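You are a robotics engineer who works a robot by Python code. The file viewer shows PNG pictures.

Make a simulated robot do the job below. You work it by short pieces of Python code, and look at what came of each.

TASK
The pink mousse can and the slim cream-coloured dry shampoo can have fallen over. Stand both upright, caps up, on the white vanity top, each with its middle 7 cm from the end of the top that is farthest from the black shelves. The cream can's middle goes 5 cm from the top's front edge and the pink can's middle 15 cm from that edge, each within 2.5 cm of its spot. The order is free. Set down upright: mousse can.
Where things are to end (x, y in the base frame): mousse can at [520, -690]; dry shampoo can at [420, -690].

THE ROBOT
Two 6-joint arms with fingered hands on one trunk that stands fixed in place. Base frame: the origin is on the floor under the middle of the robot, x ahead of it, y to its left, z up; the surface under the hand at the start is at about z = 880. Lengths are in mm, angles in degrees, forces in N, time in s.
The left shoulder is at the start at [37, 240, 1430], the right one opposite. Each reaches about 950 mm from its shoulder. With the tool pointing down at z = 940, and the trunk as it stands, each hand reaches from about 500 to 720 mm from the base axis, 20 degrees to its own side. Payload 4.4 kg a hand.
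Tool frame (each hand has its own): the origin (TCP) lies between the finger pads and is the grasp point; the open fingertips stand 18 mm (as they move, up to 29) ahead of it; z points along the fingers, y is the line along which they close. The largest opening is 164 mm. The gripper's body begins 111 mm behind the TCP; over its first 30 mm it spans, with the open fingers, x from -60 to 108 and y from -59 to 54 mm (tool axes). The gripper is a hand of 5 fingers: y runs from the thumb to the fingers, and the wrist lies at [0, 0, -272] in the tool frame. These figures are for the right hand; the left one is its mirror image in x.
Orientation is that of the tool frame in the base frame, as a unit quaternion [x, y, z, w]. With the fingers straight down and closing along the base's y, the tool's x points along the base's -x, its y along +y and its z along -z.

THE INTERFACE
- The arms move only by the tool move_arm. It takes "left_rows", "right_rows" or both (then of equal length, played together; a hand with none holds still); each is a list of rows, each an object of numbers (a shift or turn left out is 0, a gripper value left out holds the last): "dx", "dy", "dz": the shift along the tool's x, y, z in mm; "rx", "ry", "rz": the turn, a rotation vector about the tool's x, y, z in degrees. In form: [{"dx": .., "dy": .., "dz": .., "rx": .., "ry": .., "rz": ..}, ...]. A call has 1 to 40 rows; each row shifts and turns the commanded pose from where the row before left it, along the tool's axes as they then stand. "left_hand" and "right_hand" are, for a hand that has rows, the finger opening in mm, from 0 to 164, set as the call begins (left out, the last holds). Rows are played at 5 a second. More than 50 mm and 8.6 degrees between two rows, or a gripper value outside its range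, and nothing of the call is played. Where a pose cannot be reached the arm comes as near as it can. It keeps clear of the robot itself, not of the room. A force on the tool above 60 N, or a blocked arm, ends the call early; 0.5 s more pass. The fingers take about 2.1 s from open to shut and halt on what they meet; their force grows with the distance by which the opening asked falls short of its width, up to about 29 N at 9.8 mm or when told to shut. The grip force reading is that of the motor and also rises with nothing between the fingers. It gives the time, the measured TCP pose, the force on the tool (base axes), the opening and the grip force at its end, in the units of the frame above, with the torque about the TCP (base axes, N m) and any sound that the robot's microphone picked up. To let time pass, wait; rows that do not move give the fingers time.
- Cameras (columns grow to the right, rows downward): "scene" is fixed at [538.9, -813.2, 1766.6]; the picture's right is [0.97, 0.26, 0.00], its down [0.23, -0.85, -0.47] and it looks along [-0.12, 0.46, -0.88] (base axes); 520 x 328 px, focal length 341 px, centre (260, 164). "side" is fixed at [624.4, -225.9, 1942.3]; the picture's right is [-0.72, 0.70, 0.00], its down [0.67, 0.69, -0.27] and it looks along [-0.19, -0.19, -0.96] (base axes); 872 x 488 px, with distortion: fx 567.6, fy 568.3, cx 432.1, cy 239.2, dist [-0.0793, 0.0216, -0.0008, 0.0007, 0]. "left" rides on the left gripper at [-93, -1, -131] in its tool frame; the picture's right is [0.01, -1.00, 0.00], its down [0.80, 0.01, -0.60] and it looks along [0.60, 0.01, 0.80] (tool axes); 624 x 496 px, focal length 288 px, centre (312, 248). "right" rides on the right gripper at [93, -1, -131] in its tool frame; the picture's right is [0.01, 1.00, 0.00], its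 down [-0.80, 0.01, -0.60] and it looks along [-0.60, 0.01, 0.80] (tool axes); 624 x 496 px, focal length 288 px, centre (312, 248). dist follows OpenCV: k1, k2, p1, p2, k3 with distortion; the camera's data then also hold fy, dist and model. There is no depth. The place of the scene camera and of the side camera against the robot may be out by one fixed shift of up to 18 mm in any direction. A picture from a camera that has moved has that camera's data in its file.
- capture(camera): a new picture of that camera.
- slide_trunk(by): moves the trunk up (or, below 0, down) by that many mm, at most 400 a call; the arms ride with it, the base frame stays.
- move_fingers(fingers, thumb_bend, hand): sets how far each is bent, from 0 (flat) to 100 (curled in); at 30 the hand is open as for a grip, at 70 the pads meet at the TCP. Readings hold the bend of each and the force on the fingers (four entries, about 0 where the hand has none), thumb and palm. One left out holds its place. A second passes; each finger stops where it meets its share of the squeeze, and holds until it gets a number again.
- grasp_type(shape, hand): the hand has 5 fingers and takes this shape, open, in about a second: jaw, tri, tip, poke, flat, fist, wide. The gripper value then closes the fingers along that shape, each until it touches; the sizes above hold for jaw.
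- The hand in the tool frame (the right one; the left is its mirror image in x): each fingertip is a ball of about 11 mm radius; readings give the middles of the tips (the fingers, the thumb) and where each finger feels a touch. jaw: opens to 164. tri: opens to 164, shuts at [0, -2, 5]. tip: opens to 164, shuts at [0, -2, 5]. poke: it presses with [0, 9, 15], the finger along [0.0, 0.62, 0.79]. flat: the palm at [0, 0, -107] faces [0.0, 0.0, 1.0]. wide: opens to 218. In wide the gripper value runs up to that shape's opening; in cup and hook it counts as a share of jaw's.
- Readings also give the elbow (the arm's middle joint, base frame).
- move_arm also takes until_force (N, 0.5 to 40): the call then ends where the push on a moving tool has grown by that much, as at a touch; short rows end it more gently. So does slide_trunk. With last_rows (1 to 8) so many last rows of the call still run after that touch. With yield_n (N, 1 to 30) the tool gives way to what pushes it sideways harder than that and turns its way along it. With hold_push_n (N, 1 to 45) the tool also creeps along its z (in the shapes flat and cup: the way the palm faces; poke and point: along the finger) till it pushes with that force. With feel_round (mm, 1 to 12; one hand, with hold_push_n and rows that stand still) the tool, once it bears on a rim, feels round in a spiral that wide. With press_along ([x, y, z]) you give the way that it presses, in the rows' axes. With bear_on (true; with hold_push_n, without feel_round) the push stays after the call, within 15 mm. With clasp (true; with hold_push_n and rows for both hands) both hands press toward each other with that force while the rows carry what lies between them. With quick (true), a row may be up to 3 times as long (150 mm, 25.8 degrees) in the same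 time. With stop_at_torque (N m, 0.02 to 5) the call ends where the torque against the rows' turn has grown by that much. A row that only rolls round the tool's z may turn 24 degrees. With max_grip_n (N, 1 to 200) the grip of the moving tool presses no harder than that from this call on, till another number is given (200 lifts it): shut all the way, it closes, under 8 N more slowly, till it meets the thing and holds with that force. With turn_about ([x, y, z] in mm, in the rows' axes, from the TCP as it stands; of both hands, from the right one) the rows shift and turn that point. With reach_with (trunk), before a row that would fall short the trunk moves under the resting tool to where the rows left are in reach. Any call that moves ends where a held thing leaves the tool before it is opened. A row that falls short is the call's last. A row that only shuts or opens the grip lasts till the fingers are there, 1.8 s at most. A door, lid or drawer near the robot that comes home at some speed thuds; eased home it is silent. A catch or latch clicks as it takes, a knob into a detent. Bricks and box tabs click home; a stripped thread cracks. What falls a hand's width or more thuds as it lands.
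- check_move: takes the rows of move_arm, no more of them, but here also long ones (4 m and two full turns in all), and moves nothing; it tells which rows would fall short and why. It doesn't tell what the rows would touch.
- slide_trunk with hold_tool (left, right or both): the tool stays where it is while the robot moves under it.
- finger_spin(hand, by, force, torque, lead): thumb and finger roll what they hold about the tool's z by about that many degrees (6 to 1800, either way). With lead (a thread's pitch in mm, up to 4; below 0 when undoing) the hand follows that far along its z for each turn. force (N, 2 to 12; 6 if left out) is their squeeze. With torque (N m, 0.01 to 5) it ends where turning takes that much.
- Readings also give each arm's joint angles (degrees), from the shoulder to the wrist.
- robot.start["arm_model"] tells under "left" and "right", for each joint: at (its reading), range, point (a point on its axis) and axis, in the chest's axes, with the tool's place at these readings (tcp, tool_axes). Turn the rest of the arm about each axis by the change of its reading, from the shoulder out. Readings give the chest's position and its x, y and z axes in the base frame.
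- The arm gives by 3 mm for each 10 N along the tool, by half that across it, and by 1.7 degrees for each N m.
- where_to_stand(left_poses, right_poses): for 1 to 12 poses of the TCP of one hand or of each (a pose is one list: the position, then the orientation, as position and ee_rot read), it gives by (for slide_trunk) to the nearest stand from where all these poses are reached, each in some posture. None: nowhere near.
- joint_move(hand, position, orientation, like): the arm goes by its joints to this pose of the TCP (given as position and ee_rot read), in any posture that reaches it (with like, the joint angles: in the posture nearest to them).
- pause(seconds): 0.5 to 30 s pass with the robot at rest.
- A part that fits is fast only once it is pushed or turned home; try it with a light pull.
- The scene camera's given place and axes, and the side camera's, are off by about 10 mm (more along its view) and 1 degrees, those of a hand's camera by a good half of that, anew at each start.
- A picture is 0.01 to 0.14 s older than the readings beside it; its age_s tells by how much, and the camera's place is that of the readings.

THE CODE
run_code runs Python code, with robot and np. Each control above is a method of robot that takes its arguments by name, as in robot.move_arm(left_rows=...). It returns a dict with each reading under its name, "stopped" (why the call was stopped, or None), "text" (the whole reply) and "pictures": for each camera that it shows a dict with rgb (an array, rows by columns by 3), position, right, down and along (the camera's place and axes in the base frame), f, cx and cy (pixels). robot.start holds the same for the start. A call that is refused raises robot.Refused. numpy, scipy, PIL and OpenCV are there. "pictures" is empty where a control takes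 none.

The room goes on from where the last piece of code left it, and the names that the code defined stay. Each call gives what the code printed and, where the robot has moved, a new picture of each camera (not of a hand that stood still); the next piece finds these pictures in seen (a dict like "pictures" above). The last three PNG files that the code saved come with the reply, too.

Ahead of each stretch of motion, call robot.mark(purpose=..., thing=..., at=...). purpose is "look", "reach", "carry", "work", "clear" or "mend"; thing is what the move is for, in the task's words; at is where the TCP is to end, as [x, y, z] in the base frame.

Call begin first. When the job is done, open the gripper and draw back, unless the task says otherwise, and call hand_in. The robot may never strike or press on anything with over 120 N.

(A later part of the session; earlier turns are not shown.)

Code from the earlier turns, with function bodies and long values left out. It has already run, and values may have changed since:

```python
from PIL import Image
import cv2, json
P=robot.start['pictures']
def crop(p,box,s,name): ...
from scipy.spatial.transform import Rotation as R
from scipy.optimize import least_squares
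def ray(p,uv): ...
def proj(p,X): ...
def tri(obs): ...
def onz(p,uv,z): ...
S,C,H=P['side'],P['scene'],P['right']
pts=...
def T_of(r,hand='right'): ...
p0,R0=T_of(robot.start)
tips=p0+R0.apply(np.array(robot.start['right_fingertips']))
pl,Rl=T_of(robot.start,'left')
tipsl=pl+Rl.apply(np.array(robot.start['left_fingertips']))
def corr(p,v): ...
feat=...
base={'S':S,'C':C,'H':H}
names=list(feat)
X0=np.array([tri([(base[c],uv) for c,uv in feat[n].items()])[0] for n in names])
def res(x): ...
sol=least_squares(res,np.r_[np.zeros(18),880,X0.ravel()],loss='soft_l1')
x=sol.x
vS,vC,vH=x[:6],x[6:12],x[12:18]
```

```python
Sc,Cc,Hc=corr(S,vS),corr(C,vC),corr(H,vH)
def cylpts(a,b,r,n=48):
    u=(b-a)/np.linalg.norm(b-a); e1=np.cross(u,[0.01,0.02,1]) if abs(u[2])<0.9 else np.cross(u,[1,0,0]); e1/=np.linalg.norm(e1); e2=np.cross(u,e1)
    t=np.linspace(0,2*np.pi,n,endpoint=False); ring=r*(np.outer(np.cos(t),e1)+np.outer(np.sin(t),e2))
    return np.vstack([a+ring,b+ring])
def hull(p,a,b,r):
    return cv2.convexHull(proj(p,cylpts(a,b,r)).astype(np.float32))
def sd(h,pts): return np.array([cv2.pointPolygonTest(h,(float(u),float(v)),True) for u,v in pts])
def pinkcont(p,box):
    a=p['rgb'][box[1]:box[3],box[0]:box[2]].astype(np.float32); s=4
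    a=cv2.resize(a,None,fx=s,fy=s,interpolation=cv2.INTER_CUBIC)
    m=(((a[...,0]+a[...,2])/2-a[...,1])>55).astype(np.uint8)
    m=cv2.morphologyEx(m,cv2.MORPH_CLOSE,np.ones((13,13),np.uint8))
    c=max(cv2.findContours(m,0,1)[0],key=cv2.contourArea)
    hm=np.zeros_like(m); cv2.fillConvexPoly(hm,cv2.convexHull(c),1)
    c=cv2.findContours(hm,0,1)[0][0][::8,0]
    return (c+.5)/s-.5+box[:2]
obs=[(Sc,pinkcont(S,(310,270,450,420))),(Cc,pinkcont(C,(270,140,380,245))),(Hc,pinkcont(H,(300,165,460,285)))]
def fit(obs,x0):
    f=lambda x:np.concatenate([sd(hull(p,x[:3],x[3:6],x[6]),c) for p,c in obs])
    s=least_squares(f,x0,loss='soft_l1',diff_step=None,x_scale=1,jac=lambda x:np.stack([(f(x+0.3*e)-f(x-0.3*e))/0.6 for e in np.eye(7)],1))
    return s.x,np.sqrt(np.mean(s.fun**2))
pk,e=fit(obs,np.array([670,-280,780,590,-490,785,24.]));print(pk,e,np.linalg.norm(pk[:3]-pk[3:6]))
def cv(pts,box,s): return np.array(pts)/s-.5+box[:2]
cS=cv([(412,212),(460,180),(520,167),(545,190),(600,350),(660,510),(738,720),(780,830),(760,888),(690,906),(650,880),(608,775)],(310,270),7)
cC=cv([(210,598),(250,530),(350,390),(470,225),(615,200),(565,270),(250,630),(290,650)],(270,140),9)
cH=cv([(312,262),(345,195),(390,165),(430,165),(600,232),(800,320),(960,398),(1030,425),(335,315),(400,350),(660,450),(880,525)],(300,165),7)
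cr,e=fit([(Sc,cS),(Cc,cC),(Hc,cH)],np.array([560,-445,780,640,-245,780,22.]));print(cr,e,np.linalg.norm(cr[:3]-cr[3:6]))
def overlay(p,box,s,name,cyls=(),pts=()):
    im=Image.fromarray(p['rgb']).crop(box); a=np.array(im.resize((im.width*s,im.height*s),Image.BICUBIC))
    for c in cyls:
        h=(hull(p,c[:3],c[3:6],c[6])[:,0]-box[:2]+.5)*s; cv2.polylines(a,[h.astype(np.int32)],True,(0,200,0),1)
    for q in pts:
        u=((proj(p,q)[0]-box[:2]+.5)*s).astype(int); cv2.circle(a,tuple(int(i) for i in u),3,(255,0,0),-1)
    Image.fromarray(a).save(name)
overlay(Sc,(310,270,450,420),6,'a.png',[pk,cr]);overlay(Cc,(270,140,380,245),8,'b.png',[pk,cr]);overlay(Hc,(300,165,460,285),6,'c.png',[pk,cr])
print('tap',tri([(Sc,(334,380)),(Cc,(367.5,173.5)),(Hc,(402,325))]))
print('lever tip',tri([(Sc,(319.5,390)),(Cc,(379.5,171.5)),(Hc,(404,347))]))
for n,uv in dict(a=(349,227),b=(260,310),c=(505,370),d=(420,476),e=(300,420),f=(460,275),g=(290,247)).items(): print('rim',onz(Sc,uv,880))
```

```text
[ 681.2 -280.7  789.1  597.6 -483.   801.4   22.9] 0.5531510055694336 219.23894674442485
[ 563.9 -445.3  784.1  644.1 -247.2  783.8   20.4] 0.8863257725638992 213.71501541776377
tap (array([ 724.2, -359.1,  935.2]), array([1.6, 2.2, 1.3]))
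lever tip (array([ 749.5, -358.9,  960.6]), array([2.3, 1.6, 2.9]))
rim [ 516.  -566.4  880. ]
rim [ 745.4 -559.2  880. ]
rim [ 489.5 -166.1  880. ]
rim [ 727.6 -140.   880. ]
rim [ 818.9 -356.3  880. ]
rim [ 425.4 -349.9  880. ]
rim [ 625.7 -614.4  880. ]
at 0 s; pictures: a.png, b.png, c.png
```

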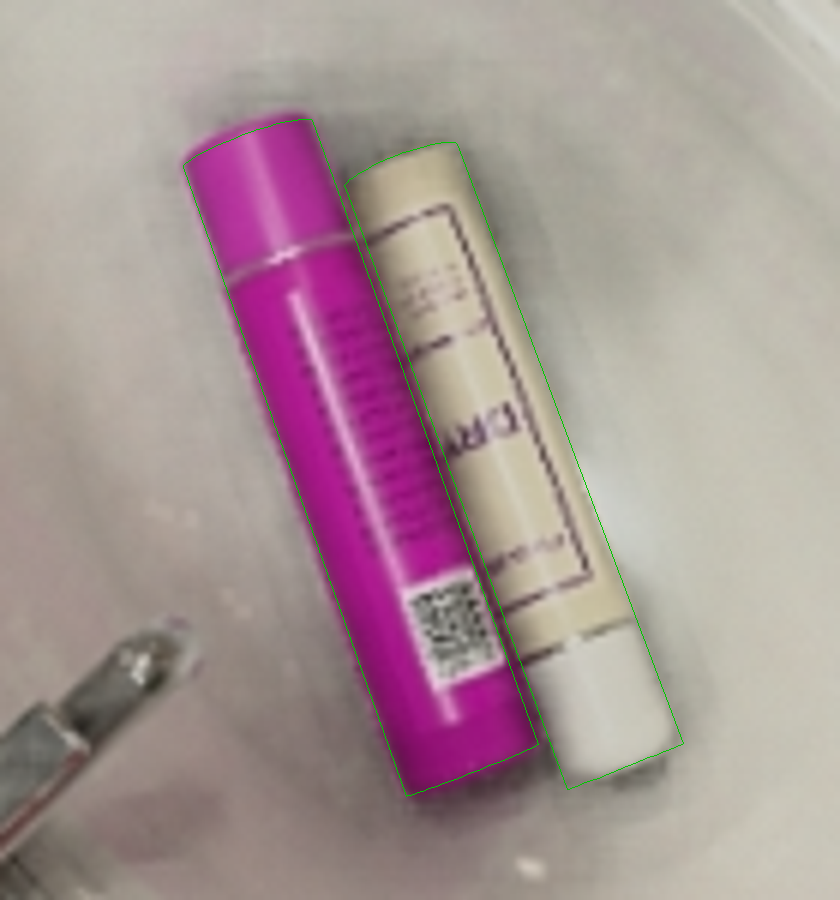

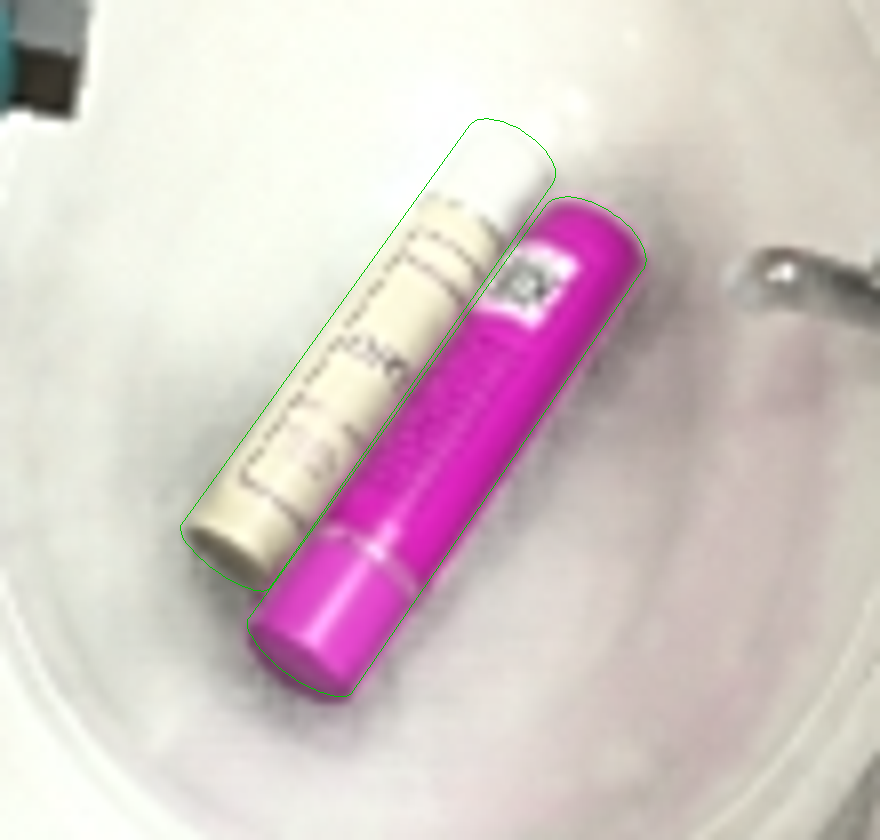

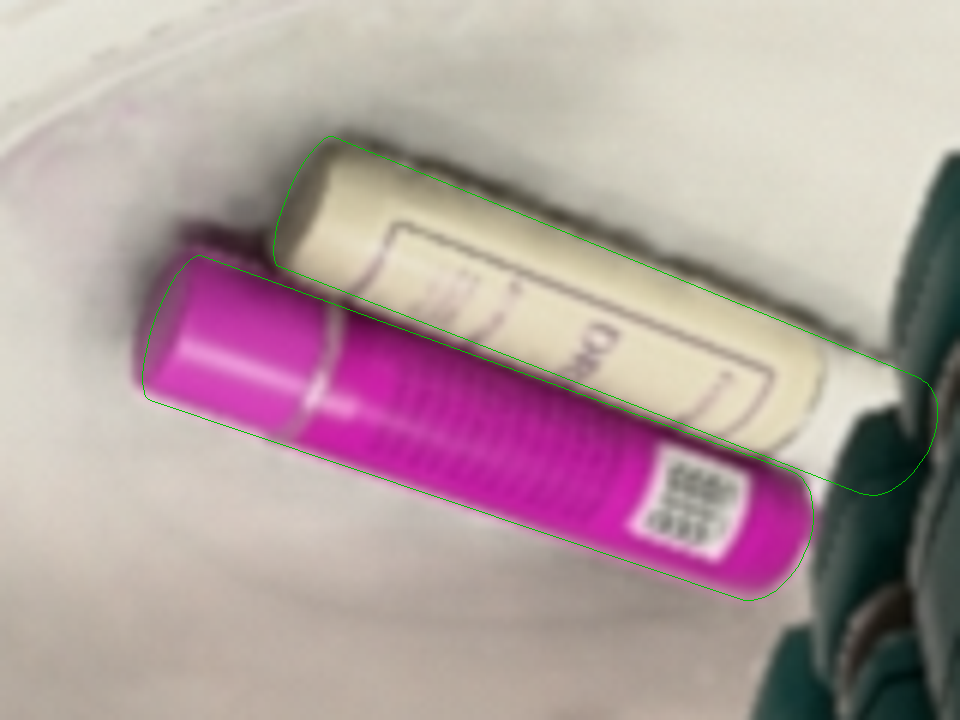

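```python
def enh(p,box,s,name,sig=25,g=5):
    a=p['rgb'][box[1]:box[3],box[0]:box[2]].astype(np.float32)
    gr=cv2.GaussianBlur(a.mean(2),(0,0),0.8)
    sat=(a.max(2)-a.min(2)); w=((sat<45)&(gr>110)).astype(np.float32)
    bl=cv2.GaussianBlur(gr*w,(0,0),sig)/(cv2.GaussianBlur(w,(0,0),sig)+1e-3)
    o=np.clip(128+g*(gr-bl),0,255).astype(np.uint8)
    Image.fromarray(o).resize((o.shape[1]*s,o.shape[0]*s),Image.BICUBIC).save(name)
enh(S,(250,215,520,485),4,'a.png',10,7);enh(H,(240,125,480,345),4,'b.png',10,6)
crop(robot.start['pictures']['left'],(0,0,624,496),2,'c.png')
AM=robot.start['arm_model']['right']
ch0=np.array(robot.start['chest position']); chR=np.array(robot.start['chest axes']).T
print(chR.round(4).tolist())
J=[0,1,3,4,5,6]
def fk(q,dz=0,full=False):
    Rm=np.eye(3);t=np.zeros(3);pts=[]
    for i in range(7):
        p=np.array(AM['point'][i]);pts.append(Rm@p+t)
        if i==2: continue
        a=np.array(AM['axis'][i]);a=a/np.linalg.norm(a)
        Ri=R.from_rotvec(a*np.radians(q[i]-AM['at'][i])).as_matrix()
        t=Rm@(p-Ri@p)+t;Rm=Rm@Ri
    o=ch0+[0,0,dz]
    pos=chR@(Rm@np.array(AM['tcp'])+t)+o; Ro=chR@Rm@np.array(AM['tool_axes']).T
    return (pos,Ro,np.array(pts)@chR.T+o) if full else (pos,Ro)
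q0=np.array(robot.start['right_joint angles'])
print(fk(q0,full=True))
lo=np.array([AM['range'][i][0] for i in J]);hi=np.array([AM['range'][i][1] for i in J])
def ik(pos,Ro,qi,dz=0,wide=False):
    def f(v):
        q=np.zeros(7);q[J]=v;p,Rm=fk(q,dz)
        return np.r_[p-pos,R.from_matrix(Rm@Ro.T).as_rotvec()*300]
    l,h=lo.copy(),hi.copy()
    if wide: l[5]=-400;h[5]=400
    s=least_squares(f,np.clip(np.array(qi)[J],l+.1,h-.1),bounds=(l,h))
    q=np.zeros(7);q[J]=s.x;return q,np.linalg.norm(s.fun)
```

```text
[[1.0, 0.0, 0.0074], [0.0, 1.0, -0.0023], [-0.0074, 0.0023, 1.0]]
(array([ 423.9, -519.6, 1116.9]), array([[-1., -0.,  0.],
       [-0.,  1., -0.],
       [-0., -0., -1.]]), array([[  20.7, -170.8, 1423.1],
       [  25.8, -242.6, 1423.7],
       [  41.9, -340.4, 1386. ],
       [ 109.2, -566.5, 1305.1],
       [ 216.1, -570.3, 1325.4],
       [ 422.7, -519.6, 1388.9],
       [ 422.9, -519.6, 1333.9]]))
at 0 s; pictures: a.png, b.png, c.png
```

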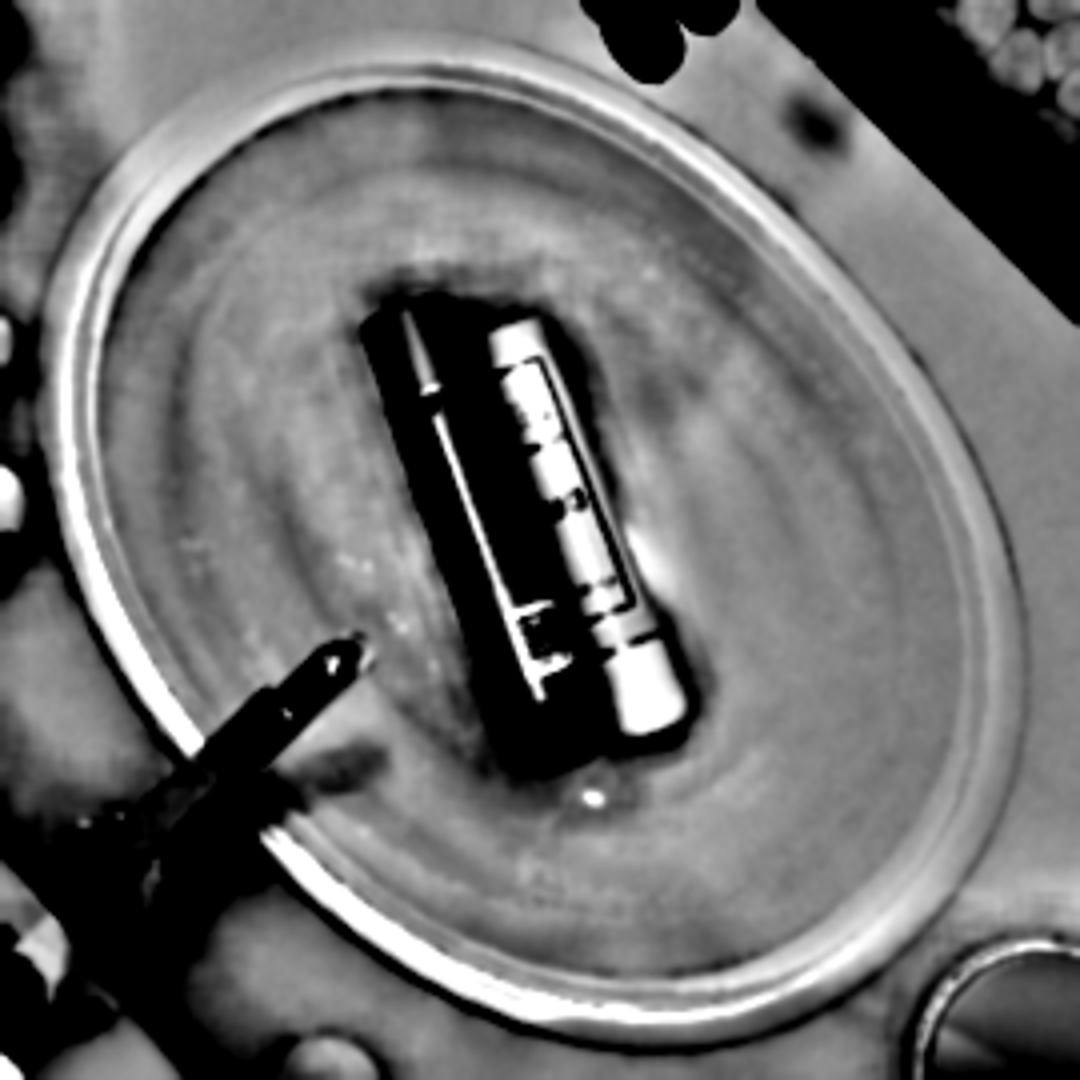

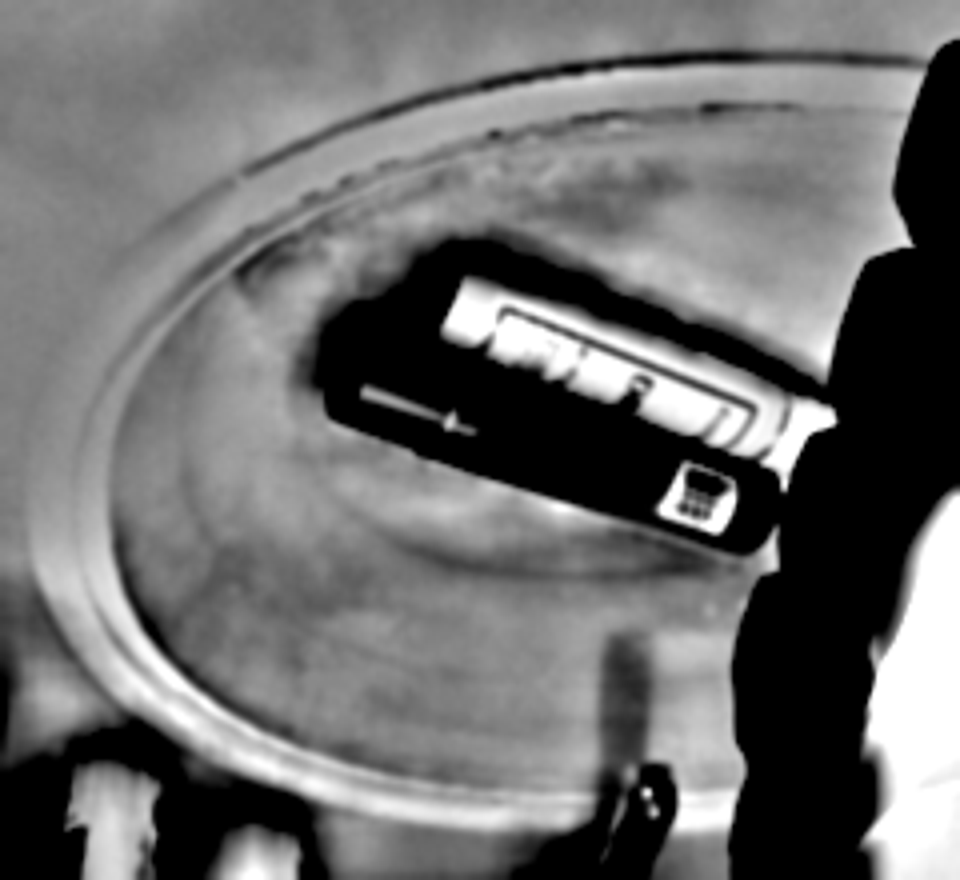

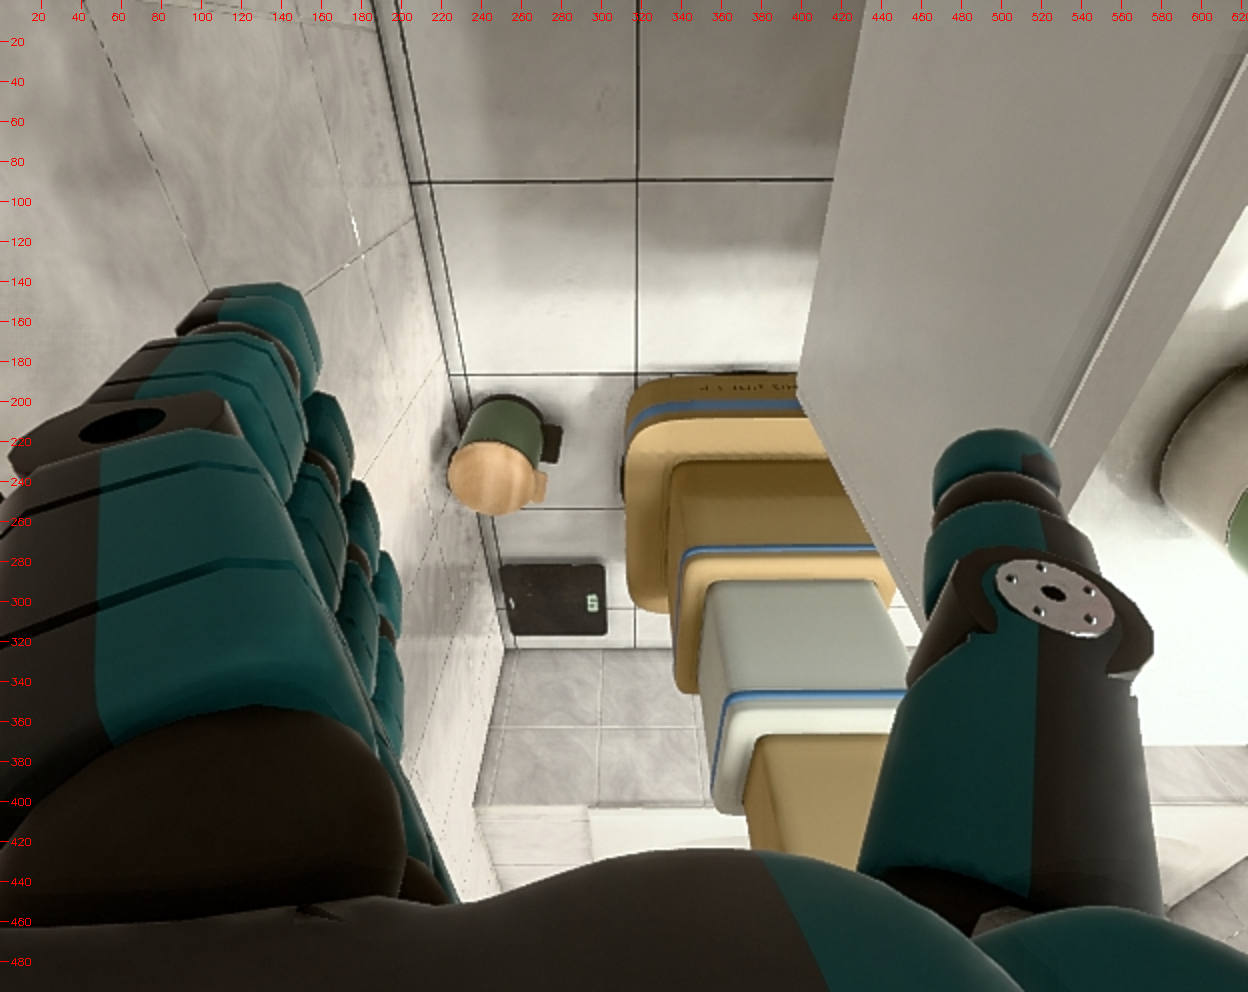

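```python
rS=cv([(258,455),(275,500),(300,560),(335,620),(385,690),(440,740)],(250,215),4)
rH=cv([(335,485),(375,530),(430,560),(500,573),(570,576),(650,573),(710,565)],(240,125),4)
for z in (750,760,770,780):
    print(z,[tuple(onz(Sc,u,z)[:2].round().astype(int).tolist()) for u in rS],'\n   ',[tuple(onz(Hc,u,z)[:2].round().astype(int).tolist()) for u in rH])
uc=(cr[3:6]-cr[:3]);uc/=np.linalg.norm(uc); nc=np.array([uc[1],-uc[0],0]);Z=np.array([0,0,1.])
def frame(x,z):
    z=z/np.linalg.norm(z);x=x-z*(x@z);x/=np.linalg.norm(x);return np.stack([x,np.cross(z,x),z],1)
def sols(pos,Ro,dz=0):
    out=[]
    for s in [q0,[40,30,0,60,0,-90,0],[40,30,0,60,100,90,0],[40,30,0,60,-100,90,-100],[20,30,0,90,60,-60,100],[20,30,0,90,-60,-60,-100],[20,30,0,90,-60,60,100]]:
        q,e=ik(pos,Ro,s,dz,wide=True); q[6]=(q[6]+180)%360-180
        if e<2 and not any(np.abs(q-o).max()<3 for o in out): out.append(q)
    return out
mid=(cr[:3]+cr[3:6])/2
for sg in (-1,1):
  for roll in (0,20,35):
    z=-Z*np.cos(np.radians(roll))+nc*np.sin(np.radians(roll))
    print('x to cap' if sg>0 else 'x to bottom',roll,sols(mid-12*z,frame(sg*uc,z)))
for sg in (-1,1):
  for hd in (-20,-45,-65,-85):
    z=np.array([np.cos(np.radians(hd)),np.sin(np.radians(hd)),0])
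    print('place',sg,hd,sols(np.array([420,-690,1000])-12*z,frame(sg*Z,z)),sols(np.array([520,-690,1000])-12*z,frame(sg*Z,z)))
```

```text
750 [(701, -492), (709, -469), (720, -436), (727, -401), (731, -357), (727, -320)] 
    [(694, -487), (724, -464), (745, -432), (754, -391), (756, -351), (753, -306), (746, -274)]
760 [(700, -490), (709, -467), (719, -435), (726, -400), (730, -356), (727, -319)] 
    [(687, -488), (717, -465), (737, -434), (746, -394), (747, -354), (744, -310), (738, -278)]
770 [(699, -488), (708, -465), (719, -433), (725, -398), (730, -355), (726, -318)] 
    [(680, -489), (709, -466), (729, -435), (737, -396), (739, -358), (736, -315), (729, -283)]
780 [(699, -486), (707, -463), (718, -431), (724, -397), (729, -354), (725, -318)] 
    [(672, -489), (701, -467), (720, -437), (729, -399), (730, -361), (727, -319), (721, -288)]
x to bottom 0 [array([  47.8,   16.7,    0. ,   18. , -161.6,   66.8,   15. ]), array([  47.7,   16.7,    0. ,   18.3,   18.4,  -66.9, -164.9])]
x to bottom 20 [array([  22.6,   12.3,    0. ,   61.5,    4.4,  -65.4, -155.2])]
x to bottom 35 [array([  12.9,    7.9,    0. ,   70.3,   -8.6,  -51.2, -150.1])]
x to cap 0 [array([  47.8,   16.7,    0. ,   18.1, -161.6,   66.8, -165. ]), array([ 47.7,  16.7,   0. ,  18.4,  18.4, -66.9,  15.1])]
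x to cap 20 [array([ 22.6,  12.3,   0. ,  61.5,   4.4, -65.4,  24.8])]
x to cap 35 [array([ 12.9,   7.9,   0. ,  70.3,  -8.6, -51.2,  29.9])]
place -1 -20 [array([ -24.9,   44.7,    0. ,   77.6, -125.6,  -32. ,   87.4]), array([-24.9,  44.7,   0. ,  77.6,  54.4,  32. , -92.6])] [array([ -10.2,   41.8,    0. ,   68.1, -130.8,  -25.5,   88. ]), array([-10.1,  41.7,   0. ,  68.1,  49.1,  25.5, -92. ])]
place -1 -45 [array([-19.8,  33.4,   0. ,  88. , -79.6, -42.2,  31.5]), array([ -19.8,   33.4,    0. ,   88. ,  100.4,   42.2, -148.5])] [array([ -4.9,  31. ,   0. ,  75.9, -79.1, -39.2,  27. ]), array([  -4.8,   31. ,    0. ,   75.9,  100.9,   39.2, -153. ])]
place -1 -65 [array([ -9.3,  25. ,   0. ,  85. , -71.9, -60.9,  15.4]), array([  -9.2,   25. ,    0. ,   85. ,  108.1,   61. , -164.6])] [array([  6.5,  23.6,   0. ,  68.3, -74.1, -59.1,  16.1]), array([   6.5,   23.6,    0. ,   68.3,  105.9,   59.1, -163.9])]
place -1 -85 [array([  5.1,  21. ,   0. ,  71.8, -70.7, -80.1,  12.4]), array([   5.1,   21. ,    0. ,   71.8,  109.3,   80.1, -167.6])] [array([ 24. ,  20.2,   0. ,  45.2, -73.3, -77.2,  19.6]), array([  24.1,   20.2,    0. ,   45.1,  106.7,   77.2, -160.3])]
place 1 -20 [array([ -24.9,   44.7,    0. ,   77.7, -125.5,  -32. ,  -92.7]), array([-24.9,  44.7,   0. ,  77.6,  54.4,  32. ,  87.3])] [array([ -10.2,   41.8,    0. ,   68.2, -130.8,  -25.5,  -92. ]), array([-10.2,  41.8,   0. ,  68.1,  49.2,  25.5,  88. ])]
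place 1 -45 [array([ -19.8,   33.4,    0. ,   88.1,  -79.6,  -42.2, -148.5]), array([-19.8,  33.4,   0. ,  88.1, 100.4,  42.2,  31.5])] [array([  -4.9,   31. ,    0. ,   75.9,  -79.1,  -39.2, -153. ]), array([ -4.9,  31. ,   0. ,  75.9, 100.9,  39.2,  27. ])]
place 1 -65 [array([  -9.3,   25.1,    0. ,   85. ,  -71.9,  -61. , -164.6]), array([ -9.2,  25. ,   0. ,  85. , 108.1,  61. ,  15.4])] [array([   6.5,   23.6,    0. ,   68.3,  -74.1,  -59.1, -164. ]), array([  6.5,  23.6,   0. ,  68.3, 105.9,  59.1,  16. ])]
place 1 -85 [array([   5.1,   21. ,    0. ,   71.8,  -70.7,  -80.2, -167.6]), array([  5.1,  21. ,   0. ,  71.8, 109.3,  80.2,  12.4])] [array([  24. ,   20.2,    0. ,   45.2,  -73.3,  -77.2, -160.4]), array([ 24.1,  20.2,   0. ,  45.1, 106.7,  77.2,  19.7])]
at 0 s; pictures: none, as the robot has not moved
```

```python
def gframe(u,roll,sg):
    n=np.array([u[1],-u[0],0]);n/=np.linalg.norm(n);up=np.cross(n,u)
    return frame(sg*u,-up*np.cos(np.radians(roll))+n*np.sin(np.radians(roll)))
Rg=gframe(uc,15,-1)
pre=cr[:3]+uc*60+np.array([-25,0,150])
qa,e=ik(pre,Rg,[22,12,0,61,4,-65,-155]);print(pre,qa,e)
for t in np.linspace(0,1,13):
    p,Rm,pts=fk(q0+(qa-q0)*t,full=True)
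    d=(pre-p0)/np.linalg.norm(pre-p0);v=p-p0
    print(round(t,2),p,'z',(Rm[:,2]*10),'wrist',pts[5],'elbow',pts[3],'off',round(np.linalg.norm(v-(v@d)*d)))
def rows_to(pa,Ra,targets,step=45,ang=8):
    rows=[];pa=np.array(pa,float);Ra=R.from_matrix(Ra) if not isinstance(Ra,R) else Ra
    for pb,Rb in targets:
        Rb=R.from_matrix(Rb) if not isinstance(Rb,R) else Rb
        rv=(Ra.inv()*Rb).as_rotvec();n=max(1,int(np.ceil(np.linalg.norm(pb-pa)/step)),int(np.ceil(np.degrees(np.linalg.norm(rv))/ang)))
        dp=(pb-pa)/n
        for i in range(n):
            d=Ra.inv().apply(dp);r=np.degrees(rv/n)
            rows.append(dict(zip(['dx','dy','dz','rx','ry','rz'],map(float,np.r_[d,r]))));Ra=Ra*R.from_rotvec(rv/n)
        pa=np.array(pb,float)
    return rows
print(robot.check_move(right_rows=rows_to(p0,R0,[(pre,Rg)]))['text'])
print(robot.where_to_stand(right_poses=[list(map(float,np.r_[pre,R.from_matrix(Rg).as_quat()])),list(map(float,np.r_[cr[:3]+uc*125+[0,0,10],R.from_matrix(Rg).as_quat()]))])['text'])
```

```text
[ 561.4 -389.7  934. ] [  19.8   24.1    0.    87.4   17.9  -93.  -154.2] 3.8206231320439373e-13
0.0 [ 423.9 -519.6 1116.9] z [  0.  -0. -10.] wrist [ 422.7 -519.6 1388.9] elbow [ 109.2 -566.5 1305.1] off 6
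0.08 [ 491.6 -431.9 1119.8] z [ 2.3  3.1 -9.2] wrist [ 429.2 -515.2 1371.1] elbow [ 115.4 -557.1 1285.6] off 82
0.17 [ 551.9 -357.  1160.2] z [ 4.3  5.6 -7.1] wrist [ 435.8 -509.3 1353.3] elbow [ 121.6 -546.2 1266.8] off 178
0.25 [ 604.  -312.8 1225.4] z [ 5.9  6.9 -4. ] wrist [ 442.4 -501.9 1335.5] elbow [ 127.8 -534.2 1248.8] off 270
0.33 [ 648.1 -308.8 1295.6] z [ 7.3  6.8 -0.8] wrist [ 449.  -492.8 1318. ] elbow [ 133.9 -520.8 1231.6] off 343
0.42 [ 684.3 -342.9 1349. ] z [8.4 5.1 1.8] wrist [ 455.6 -482.  1300.7] elbow [ 139.9 -506.3 1215.3] off 387
0.5 [ 712.  -402.9 1367.8] z [9.2 2.5 3.1] wrist [ 462.1 -469.7 1283.8] elbow [ 145.8 -490.7 1199.9] off 398
0.58 [ 729.4 -469.3 1343.1] z [ 9.6 -0.5  2.8] wrist [ 468.5 -455.8 1267.4] elbow [ 151.4 -474.1 1185.6] off 381
0.67 [ 733.1 -521.  1277.3] z [ 9.5 -3.   0.9] wrist [ 474.7 -440.2 1251.6] elbow [ 156.9 -456.5 1172.4] off 343
0.75 [ 719.7 -541.3 1183.1] z [ 8.8 -4.3 -2. ] wrist [ 480.6 -423.1 1236.5] elbow [ 162.  -437.9 1160.2] off 285
0.83 [ 686.4 -522.4 1080.7] z [ 7.4 -4.3 -5.2] wrist [ 486.2 -404.5 1222.3] elbow [ 166.8 -418.5 1149.3] off 209
0.92 [ 632.6 -467.4  991.8] z [ 5.2 -3.1 -8. ] wrist [ 491.4 -384.5 1209. ] elbow [ 171.2 -398.4 1139.6] off 112
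1.0 [ 561.4 -389.7  934. ] z [ 2.4 -1.  -9.7] wrist [ 496.2 -363.  1196.8] elbow [ 175.3 -377.6 1131.1] off 0
every row is in reach
right fingertips at the last pose, as now bent (base frame): [[462.0, -396.0, 905.0], [473.0, -369.0, 905.0], [483.0, -343.0, 904.0], [494.0, -316.0, 904.0], [646.0, -424.0, 957.0]]
by: -100.0
at 0 s; pictures: scene, side
```

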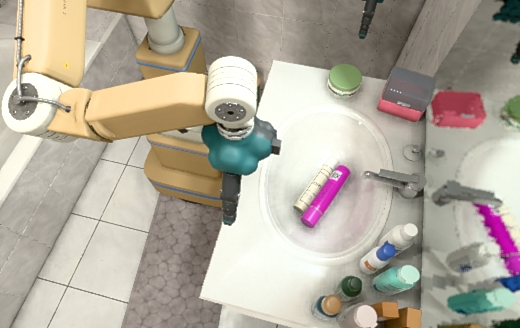

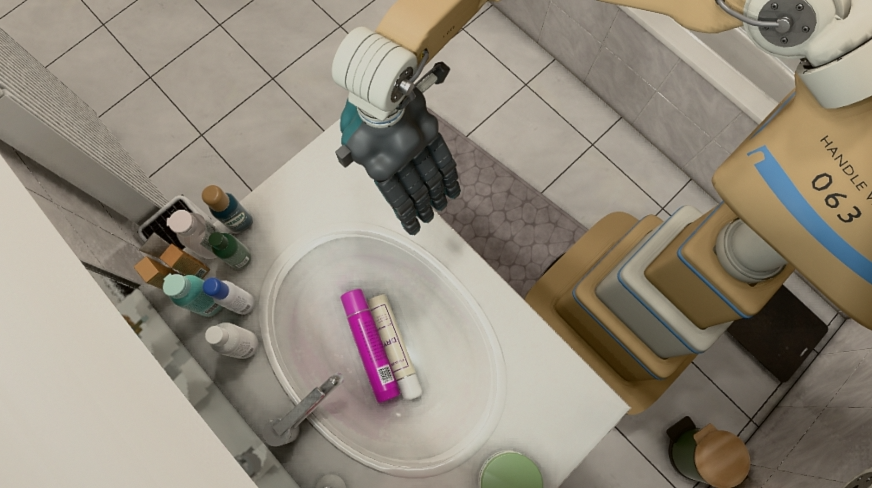

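```python
def ikw(pos,Ro,qi,dz=0):
    def f(v):
        q=np.zeros(7);q[J]=v;p,Rm=fk(q,dz)
        return np.r_[p-pos,R.from_matrix(Rm@Ro.T).as_rotvec()*300]
    s=least_squares(f,np.array(qi,float)[J]);q=np.zeros(7);q[J]=s.x;return q,round(np.linalg.norm(s.fun),1)
up_=(pk[:3]-pk[3:6]);up_/=np.linalg.norm(up_)
for dz in (0,-100,-150,-200,-250,-300):
    print('dz',dz)
    for roll in (0,12,25,38):
        print('  cream',roll,*ikw(cr[:3]+uc*120+[0,0,12],gframe(uc,roll,-1),[30,15,0,60,-160,70,15],dz))
    print('  pink',*ikw(np.array([618,-380,800.]),gframe(uc,5,-1),[30,15,0,60,-160,70,15],dz))
    for tgt,hd,sg,s in (([420,-690,1000],-45,-1,[-20,33,0,88,-80,-42,31]),([520,-690,1000],-70,1,[6,23,0,68,-74,-60,-160])):
        z=np.array([np.cos(np.radians(hd)),np.sin(np.radians(hd)),0])
        print('  place',*ikw(np.array(tgt)-12*z,frame(sg*Z,z),s,dz))
```

```text
dz 0
  cream 0 [  52.    15.7    0.    10.1 -161.8   62.8   14.8] 0.6
  cream 12 [  31.    13.3    0.    49.9 -170.8   69.5   23. ] 0.0
  cream 25 [  20.8    9.9    0.    63.5 -180.8   61.1   27. ] 0.0
  cream 38 [  13.3    6.2    0.    68.9 -193.    47.8   32.4] 0.0
  pink [  44.2   18.8    0.    24.4 -161.9   65.2   14.5] 0.0
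  place [-19.8  33.4   0.   88.  -79.6 -42.2  31.5] 0.0
  place [  10.2   22.4    0.    64.3  -74.   -64.  -164.3] 0.0
dz -100
  cream 0 [  39.4   18.4    0.    52.3 -162.    91.8   21.9] 0.0
  cream 12 [  29.1   16.     0.    70.1 -168.8   87.8   24.9] 0.0
  cream 25 [  20.    12.2    0.    82.  -178.3   78.7   26.3] 0.0
  cream 38 [  12.     7.7    0.    88.2 -189.    65.3   27.7] 0.0
  pink [  36.9   22.1    0.    55.1 -160.7   88.    20. ] 0.0
  place [-25.6  45.8   0.  106.2 -57.4 -50.4  17. ] 0.0
  place [   7.    27.9    0.    84.7  -61.5  -69.6 -182. ] 0.0
dz -150
  cream 0 [  39.5   20.     0.    60.4 -160.4   99.9   23.7] 0.0
  cream 12 [  30.2   17.7    0.    76.8 -167.1   95.4   26. ] 0.0
  cream 25 [  21.3   13.9    0.    88.6 -176.7   86.7   26.6] 0.0
  cream 38 [  13.1    9.     0.    95.4 -187.3   73.7   26.7] 0.0
  pink [  37.2   24.     0.    62.7 -159.    95.8   21.8] 0.0
  place [-28.1  55.2   0.  113.5 -48.  -57.1  15.3] 0.0
  place [   7.    31.5    0.    92.2  -55.7  -73.4 -188.9] 0.0
dz -200
  cream 0 [  40.9   21.8    0.    66.2 -158.5  106.9   25.4] 0.0
  cream 12 [  32.2   19.7    0.    81.9 -164.9  102.5   27.4] 0.0
  cream 25 [  23.6   16.     0.    93.9 -174.6   94.3   27.3] 0.0
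  cream 38 [  15.3   10.7    0.   101.4 -185.5   81.8   26.3] 0.0
  pink [  38.6   26.     0.    68.2 -156.9  102.7   23.4] 0.0
  place [-31.4  68.2   0.  119.8 -39.1 -65.4  18.7] 0.0
  place [   8.    35.6    0.    98.4  -50.1  -77.8 -194.7] 0.0
dz -250
  cream 0 [  43.2   23.7    0.    70.3 -156.2  113.2   27.1] 0.0
  cream 12 [  35.1   22.     0.    85.7 -162.4  109.    28.9] 0.0
  cream 25 [  26.8   18.4    0.    98.  -172.   101.5   28.4] 0.0
  cream 38 [  18.4   13.     0.   106.3 -183.4   89.9   26.5] 0.0
  pink [  41.    28.2    0.    72.2 -154.6  108.8   25. ] 0.0
  place [-38.5  89.8   0.  124.7 -28.8 -76.   32.6] 0.0
  place [   9.8   40.4    0.   103.4  -44.5  -82.5 -199.5] 0.0
dz -300
  cream 0 [  46.3   25.7    0.    72.9 -153.7  118.8   28.8] 0.0
  cream 12 [  38.7   24.3    0.    88.2 -159.4  114.9   30.5] 0.0
  cream 25 [  30.7   21.1    0.   101.  -169.   108.2   29.9] 0.0
  cream 38 [  22.5   15.9    0.   110.  -180.7   97.7   27.3] 0.0
  pink [  44.2   30.4    0.    74.6 -152.2  114.4   26.5] 0.0
  place [-45.  110.5   0.  126.5 -18.5 -86.4  48.3] 19.7
  place [  12.4   45.5    0.   107.2  -38.9  -87.3 -203.3] 0.0
at 0 s; pictures: none, as the robot has not moved
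```

```python
def gframe2(u,roll,pitch,sg):
    n=np.array([u[1],-u[0],0]);n/=np.linalg.norm(n);up=np.cross(n,u)
    return frame(sg*u,-up+n*np.tan(np.radians(roll))+u*np.tan(np.radians(pitch)))
thumb_t=np.array([0,-39,13.])
for dz in (-80,-100):
  for roll,pitch in ((0,0),(2,2),(4,3)):
    Rg=gframe2(uc,roll,pitch,-1);print(dz,roll,pitch)
    for s,n,h in ((50,18,75),(60,17,30),(135,32,0),(135,32,100)):
        tcp=cr[:3]+s*uc+n*nc+h*Z-Rg@thumb_t
        print('   ',tcp,*ikw(tcp,Rg,[30,15,0,60,-160,70,15],dz))
Rg=gframe2(uc,2,2,-1);pre=cr[:3]+50*uc+18*nc+75*Z-Rg@thumb_t
from scipy.spatial.transform import Slerp
sl=Slerp([0,1],R.concatenate([R0,R.from_matrix(Rg)]));q=q0
for t in np.linspace(0,1,6):
    q,e=ikw((p0-[0,0,100])*(1-t)+pre*t,sl(t).as_matrix(),q,-100);print(t,q,e)
```

```text
-80 0 0
    [ 563.2 -391.1  872.1] [  31.4   27.     0.    71.6 -153.8  103.5   23. ] 0.0
    [ 566.  -381.4  827. ] [  31.    23.9    0.    65.7 -157.    97.3   21.4] 0.0
    [ 608.1 -317.5  796.9] [  39.4   16.2    0.    49.9 -163.6   89.2   22.4] 0.0
    [ 608.1 -317.5  896.9] [  40.1   19.4    0.    65.3 -160.5  105.    25.8] 0.0
-80 2 2
    [ 562.6 -391.3  870.7] [  29.1   27.9    0.    74.6 -151.7  101.5   23.7] 0.0
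    [ 565.5 -381.7  825.7] [  28.7   24.6    0.    68.8 -155.    95.5   21.8] 0.0
    [ 607.5 -317.8  795.6] [  36.5   16.7    0.    54.5 -162.2   88.2   22.6] 0.0
    [ 607.5 -317.8  895.6] [  37.7   20.     0.    69.1 -158.9  103.7   26.3] 0.0
-80 4 3
    [ 562.2 -391.4  869.3] [  27.2   28.3    0.    77.2 -151.    99.8   24.2] 0.0
    [ 565.  -381.7  824.3] [  26.8   24.9    0.    71.5 -154.5   93.9   22.2] 0.0
    [ 607.1 -317.9  794.2] [  34.3   16.7    0.    58.  -162.1   87.2   22.9] 0.0
    [ 607.1 -317.9  894.2] [  35.8   20.1    0.    72.1 -158.6  102.4   26.7] 0.0
-100 0 0
    [ 563.2 -391.1  872.1] [  32.    28.     0.    73.8 -152.7  106.2   23.9] 0.0
    [ 566.  -381.4  827. ] [  31.3   24.8    0.    68.5 -156.1  100.3   22.3] 0.0
    [ 608.1 -317.5  796.9] [  39.1   16.8    0.    53.9 -163.2   92.7   23.1] 0.0
    [ 608.1 -317.5  896.9] [  40.8   20.1    0.    67.4 -159.7  107.8   26.5] 0.0
-100 2 2
    [ 562.6 -391.3  870.7] [  29.8   28.9    0.    76.7 -150.5  104.1   24.7] 0.0
    [ 565.5 -381.7  825.7] [  29.    25.6    0.    71.5 -154.    98.4   22.8] 0.0
    [ 607.5 -317.8  795.6] [  36.4   17.3    0.    58.1 -161.7   91.7   23.4] 0.0
    [ 607.5 -317.8  895.6] [  38.5   20.8    0.    71.1 -158.   106.3   27.1] 0.0
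-100 4 3
    [ 562.2 -391.4  869.3] [  27.9   29.3    0.    79.3 -149.8  102.4   25.3] 0.0
    [ 565.  -381.7  824.3] [  27.1   25.8    0.    74.2 -153.5   96.8   23.3] 0.0
    [ 607.1 -317.9  794.2] [  34.2   17.3    0.    61.5 -161.6   90.6   23.6] 0.0
    [ 607.1 -317.9  894.2] [  36.6   20.9    0.    74.1 -157.7  105.1   27.5] 0.0
0.0 [  15.4   66.1    0.    97.8 -111.1  107.8  102.1] 0.0
0.2 [  18.9   56.5    0.    96.  -120.8  110.7   87.5] 0.0
0.4 [  21.8   48.2    0.    93.  -129.8  111.6   71.9] 0.0
0.6000000000000001 [  24.3   40.8    0.    88.8 -137.9  110.6   55.9] 0.0
0.8 [  26.9   34.4    0.    83.4 -144.8  108.1   40.1] 0.0
1.0 [  29.8   28.9    0.    76.7 -150.5  104.1   24.7] 0.0
at 0 s; pictures: none, as the robot has not moved
```

```python
def show(r):
    for k in ('stopped','t','right_position','right_ee_rot','right_force','right_torque','right_grip_width','right_grasp_force','right_bend','right_finger forces','right_fingertips','right_joint angles','chest position'):
        print(k,r.get(k))
    ex=[k for k in r if k not in robot.start]
    for k in ex: print(k,r[k])
Rg=gframe2(uc,3,3,-1);pre=cr[:3]+50*uc+18*nc+72*Z-Rg@thumb_t
robot.mark(purpose='reach',thing='dry shampoo can',at=[float(v) for v in pre])
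r=robot.slide_trunk(by=-80);show(r)
p,Rr=T_of(r)
rows=rows_to(p,Rr,[(pre,Rg)],step=25,ang=7)
c=robot.check_move(right_rows=rows);print(c['text'])
if 'every row is in reach' in c['text']:
    r=robot.move_arm(right_rows=rows,right_hand=50,until_force=None) if False else robot.move_arm(right_rows=rows,right_hand=50)
    show(r);cmd=(pre,Rg);print(pre,R.from_matrix(Rg).as_quat().round(4).tolist())
```

```text
stopped None
t 1.5
right_position [429.0, -522.9, 1033.1]
right_ee_rot [-0.001, 1.0, 0.001, -0.003]
right_force [0.2, 0.2, -0.8]
right_torque [-0.01, 0.01, -0.02]
right_grip_width 164.1
right_grasp_force 0.0
right_bend [30.0, 30.0]
right_finger forces [0.1, 0.0, 0.0, 0.0, 0.0, 0.0]
right_fingertips [[43.0, 93.1, 6.1], [13.7, 92.1, 7.3], [-13.6, 92.9, 7.4], [-43.0, 93.0, 7.3], [-0.5, -96.6, 3.7]]
right_joint angles [13.9, 68.6, 0.0, 100.1, -108.5, 106.3, 103.9]
chest position [9.3, -1.6, 1341.3]
every row is in reach
right fingertips at the last pose, as now bent (base frame): [[460.0, -394.0, 854.0], [471.0, -367.0, 855.0], [482.0, -341.0, 856.0], [492.0, -315.0, 858.0], [651.0, -426.0, 869.0]]
stopped None
t 4.8
right_position [562.6, -389.4, 867.4]
right_ee_rot [-0.559, 0.828, -0.008, 0.035]
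right_force [0.7, -0.3, -0.3]
right_torque [0.04, -0.01, 0.01]
right_grip_width 49.6
right_grasp_force 0.1
right_bend [58.0, 58.0]
right_finger forces [0.0, 0.1, 0.1, 0.1, 0.0, 0.0]
right_fingertips [[42.8, 35.6, 6.2], [14.1, 36.2, 6.1], [-13.5, 36.2, 5.9], [-42.4, 35.5, 6.2], [0.3, -39.4, 3.9]]
right_joint angles [26.7, 28.7, 0.0, 79.0, -150.2, 101.2, 24.9]
chest position [12.0, -2.2, 1342.7]
right joints allow a turn about the tool's z of [140.0, -190.0]
[ 562.4 -391.4  867. ] [-0.559, 0.8284, -0.0075, 0.0357]
at 5 s; pictures: scene, right, left, side
```

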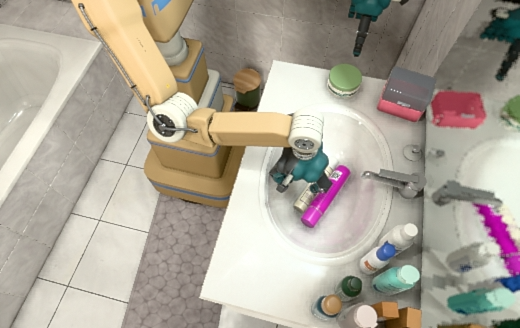

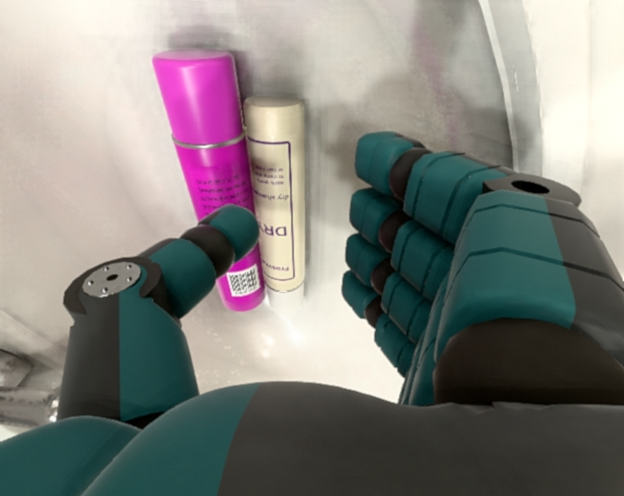

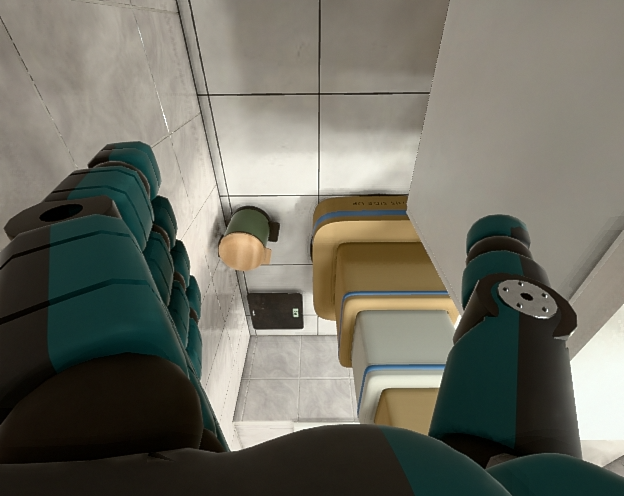

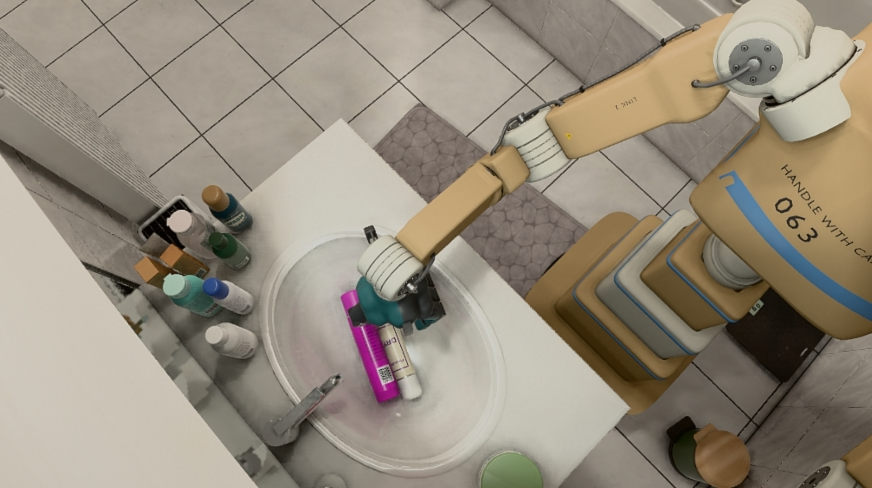

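```python
H2=seen['right'];S2=seen['side'];C2=seen['scene'];r2=r
p2,R2=T_of(r);tips2=p2+R2.apply(np.array(r['right_fingertips']))
print(proj(H2,tips2),proj(corr(H2,vH),tips2))
H2c=corr(H2,vH)
overlay(H2c,(140,40,420,330),4,'a.png',[pk,cr],tips2)
crop(H2,(140,40,330,190),6,'b.png');crop(H2,(170,180,400,340),5,'c.png')
```

```text
[[386.2 163.6]
 [378.5 214.9]
 [371.6 254.8]
 [364.5 288.6]
 [242.5 236.4]] [[369.1 172.7]
 [363.4 220.7]
 [358.  258.4]
 [352.2 290.8]
 [234.1 240.6]]
at 5 s; pictures: a.png, b.png, c.png
```

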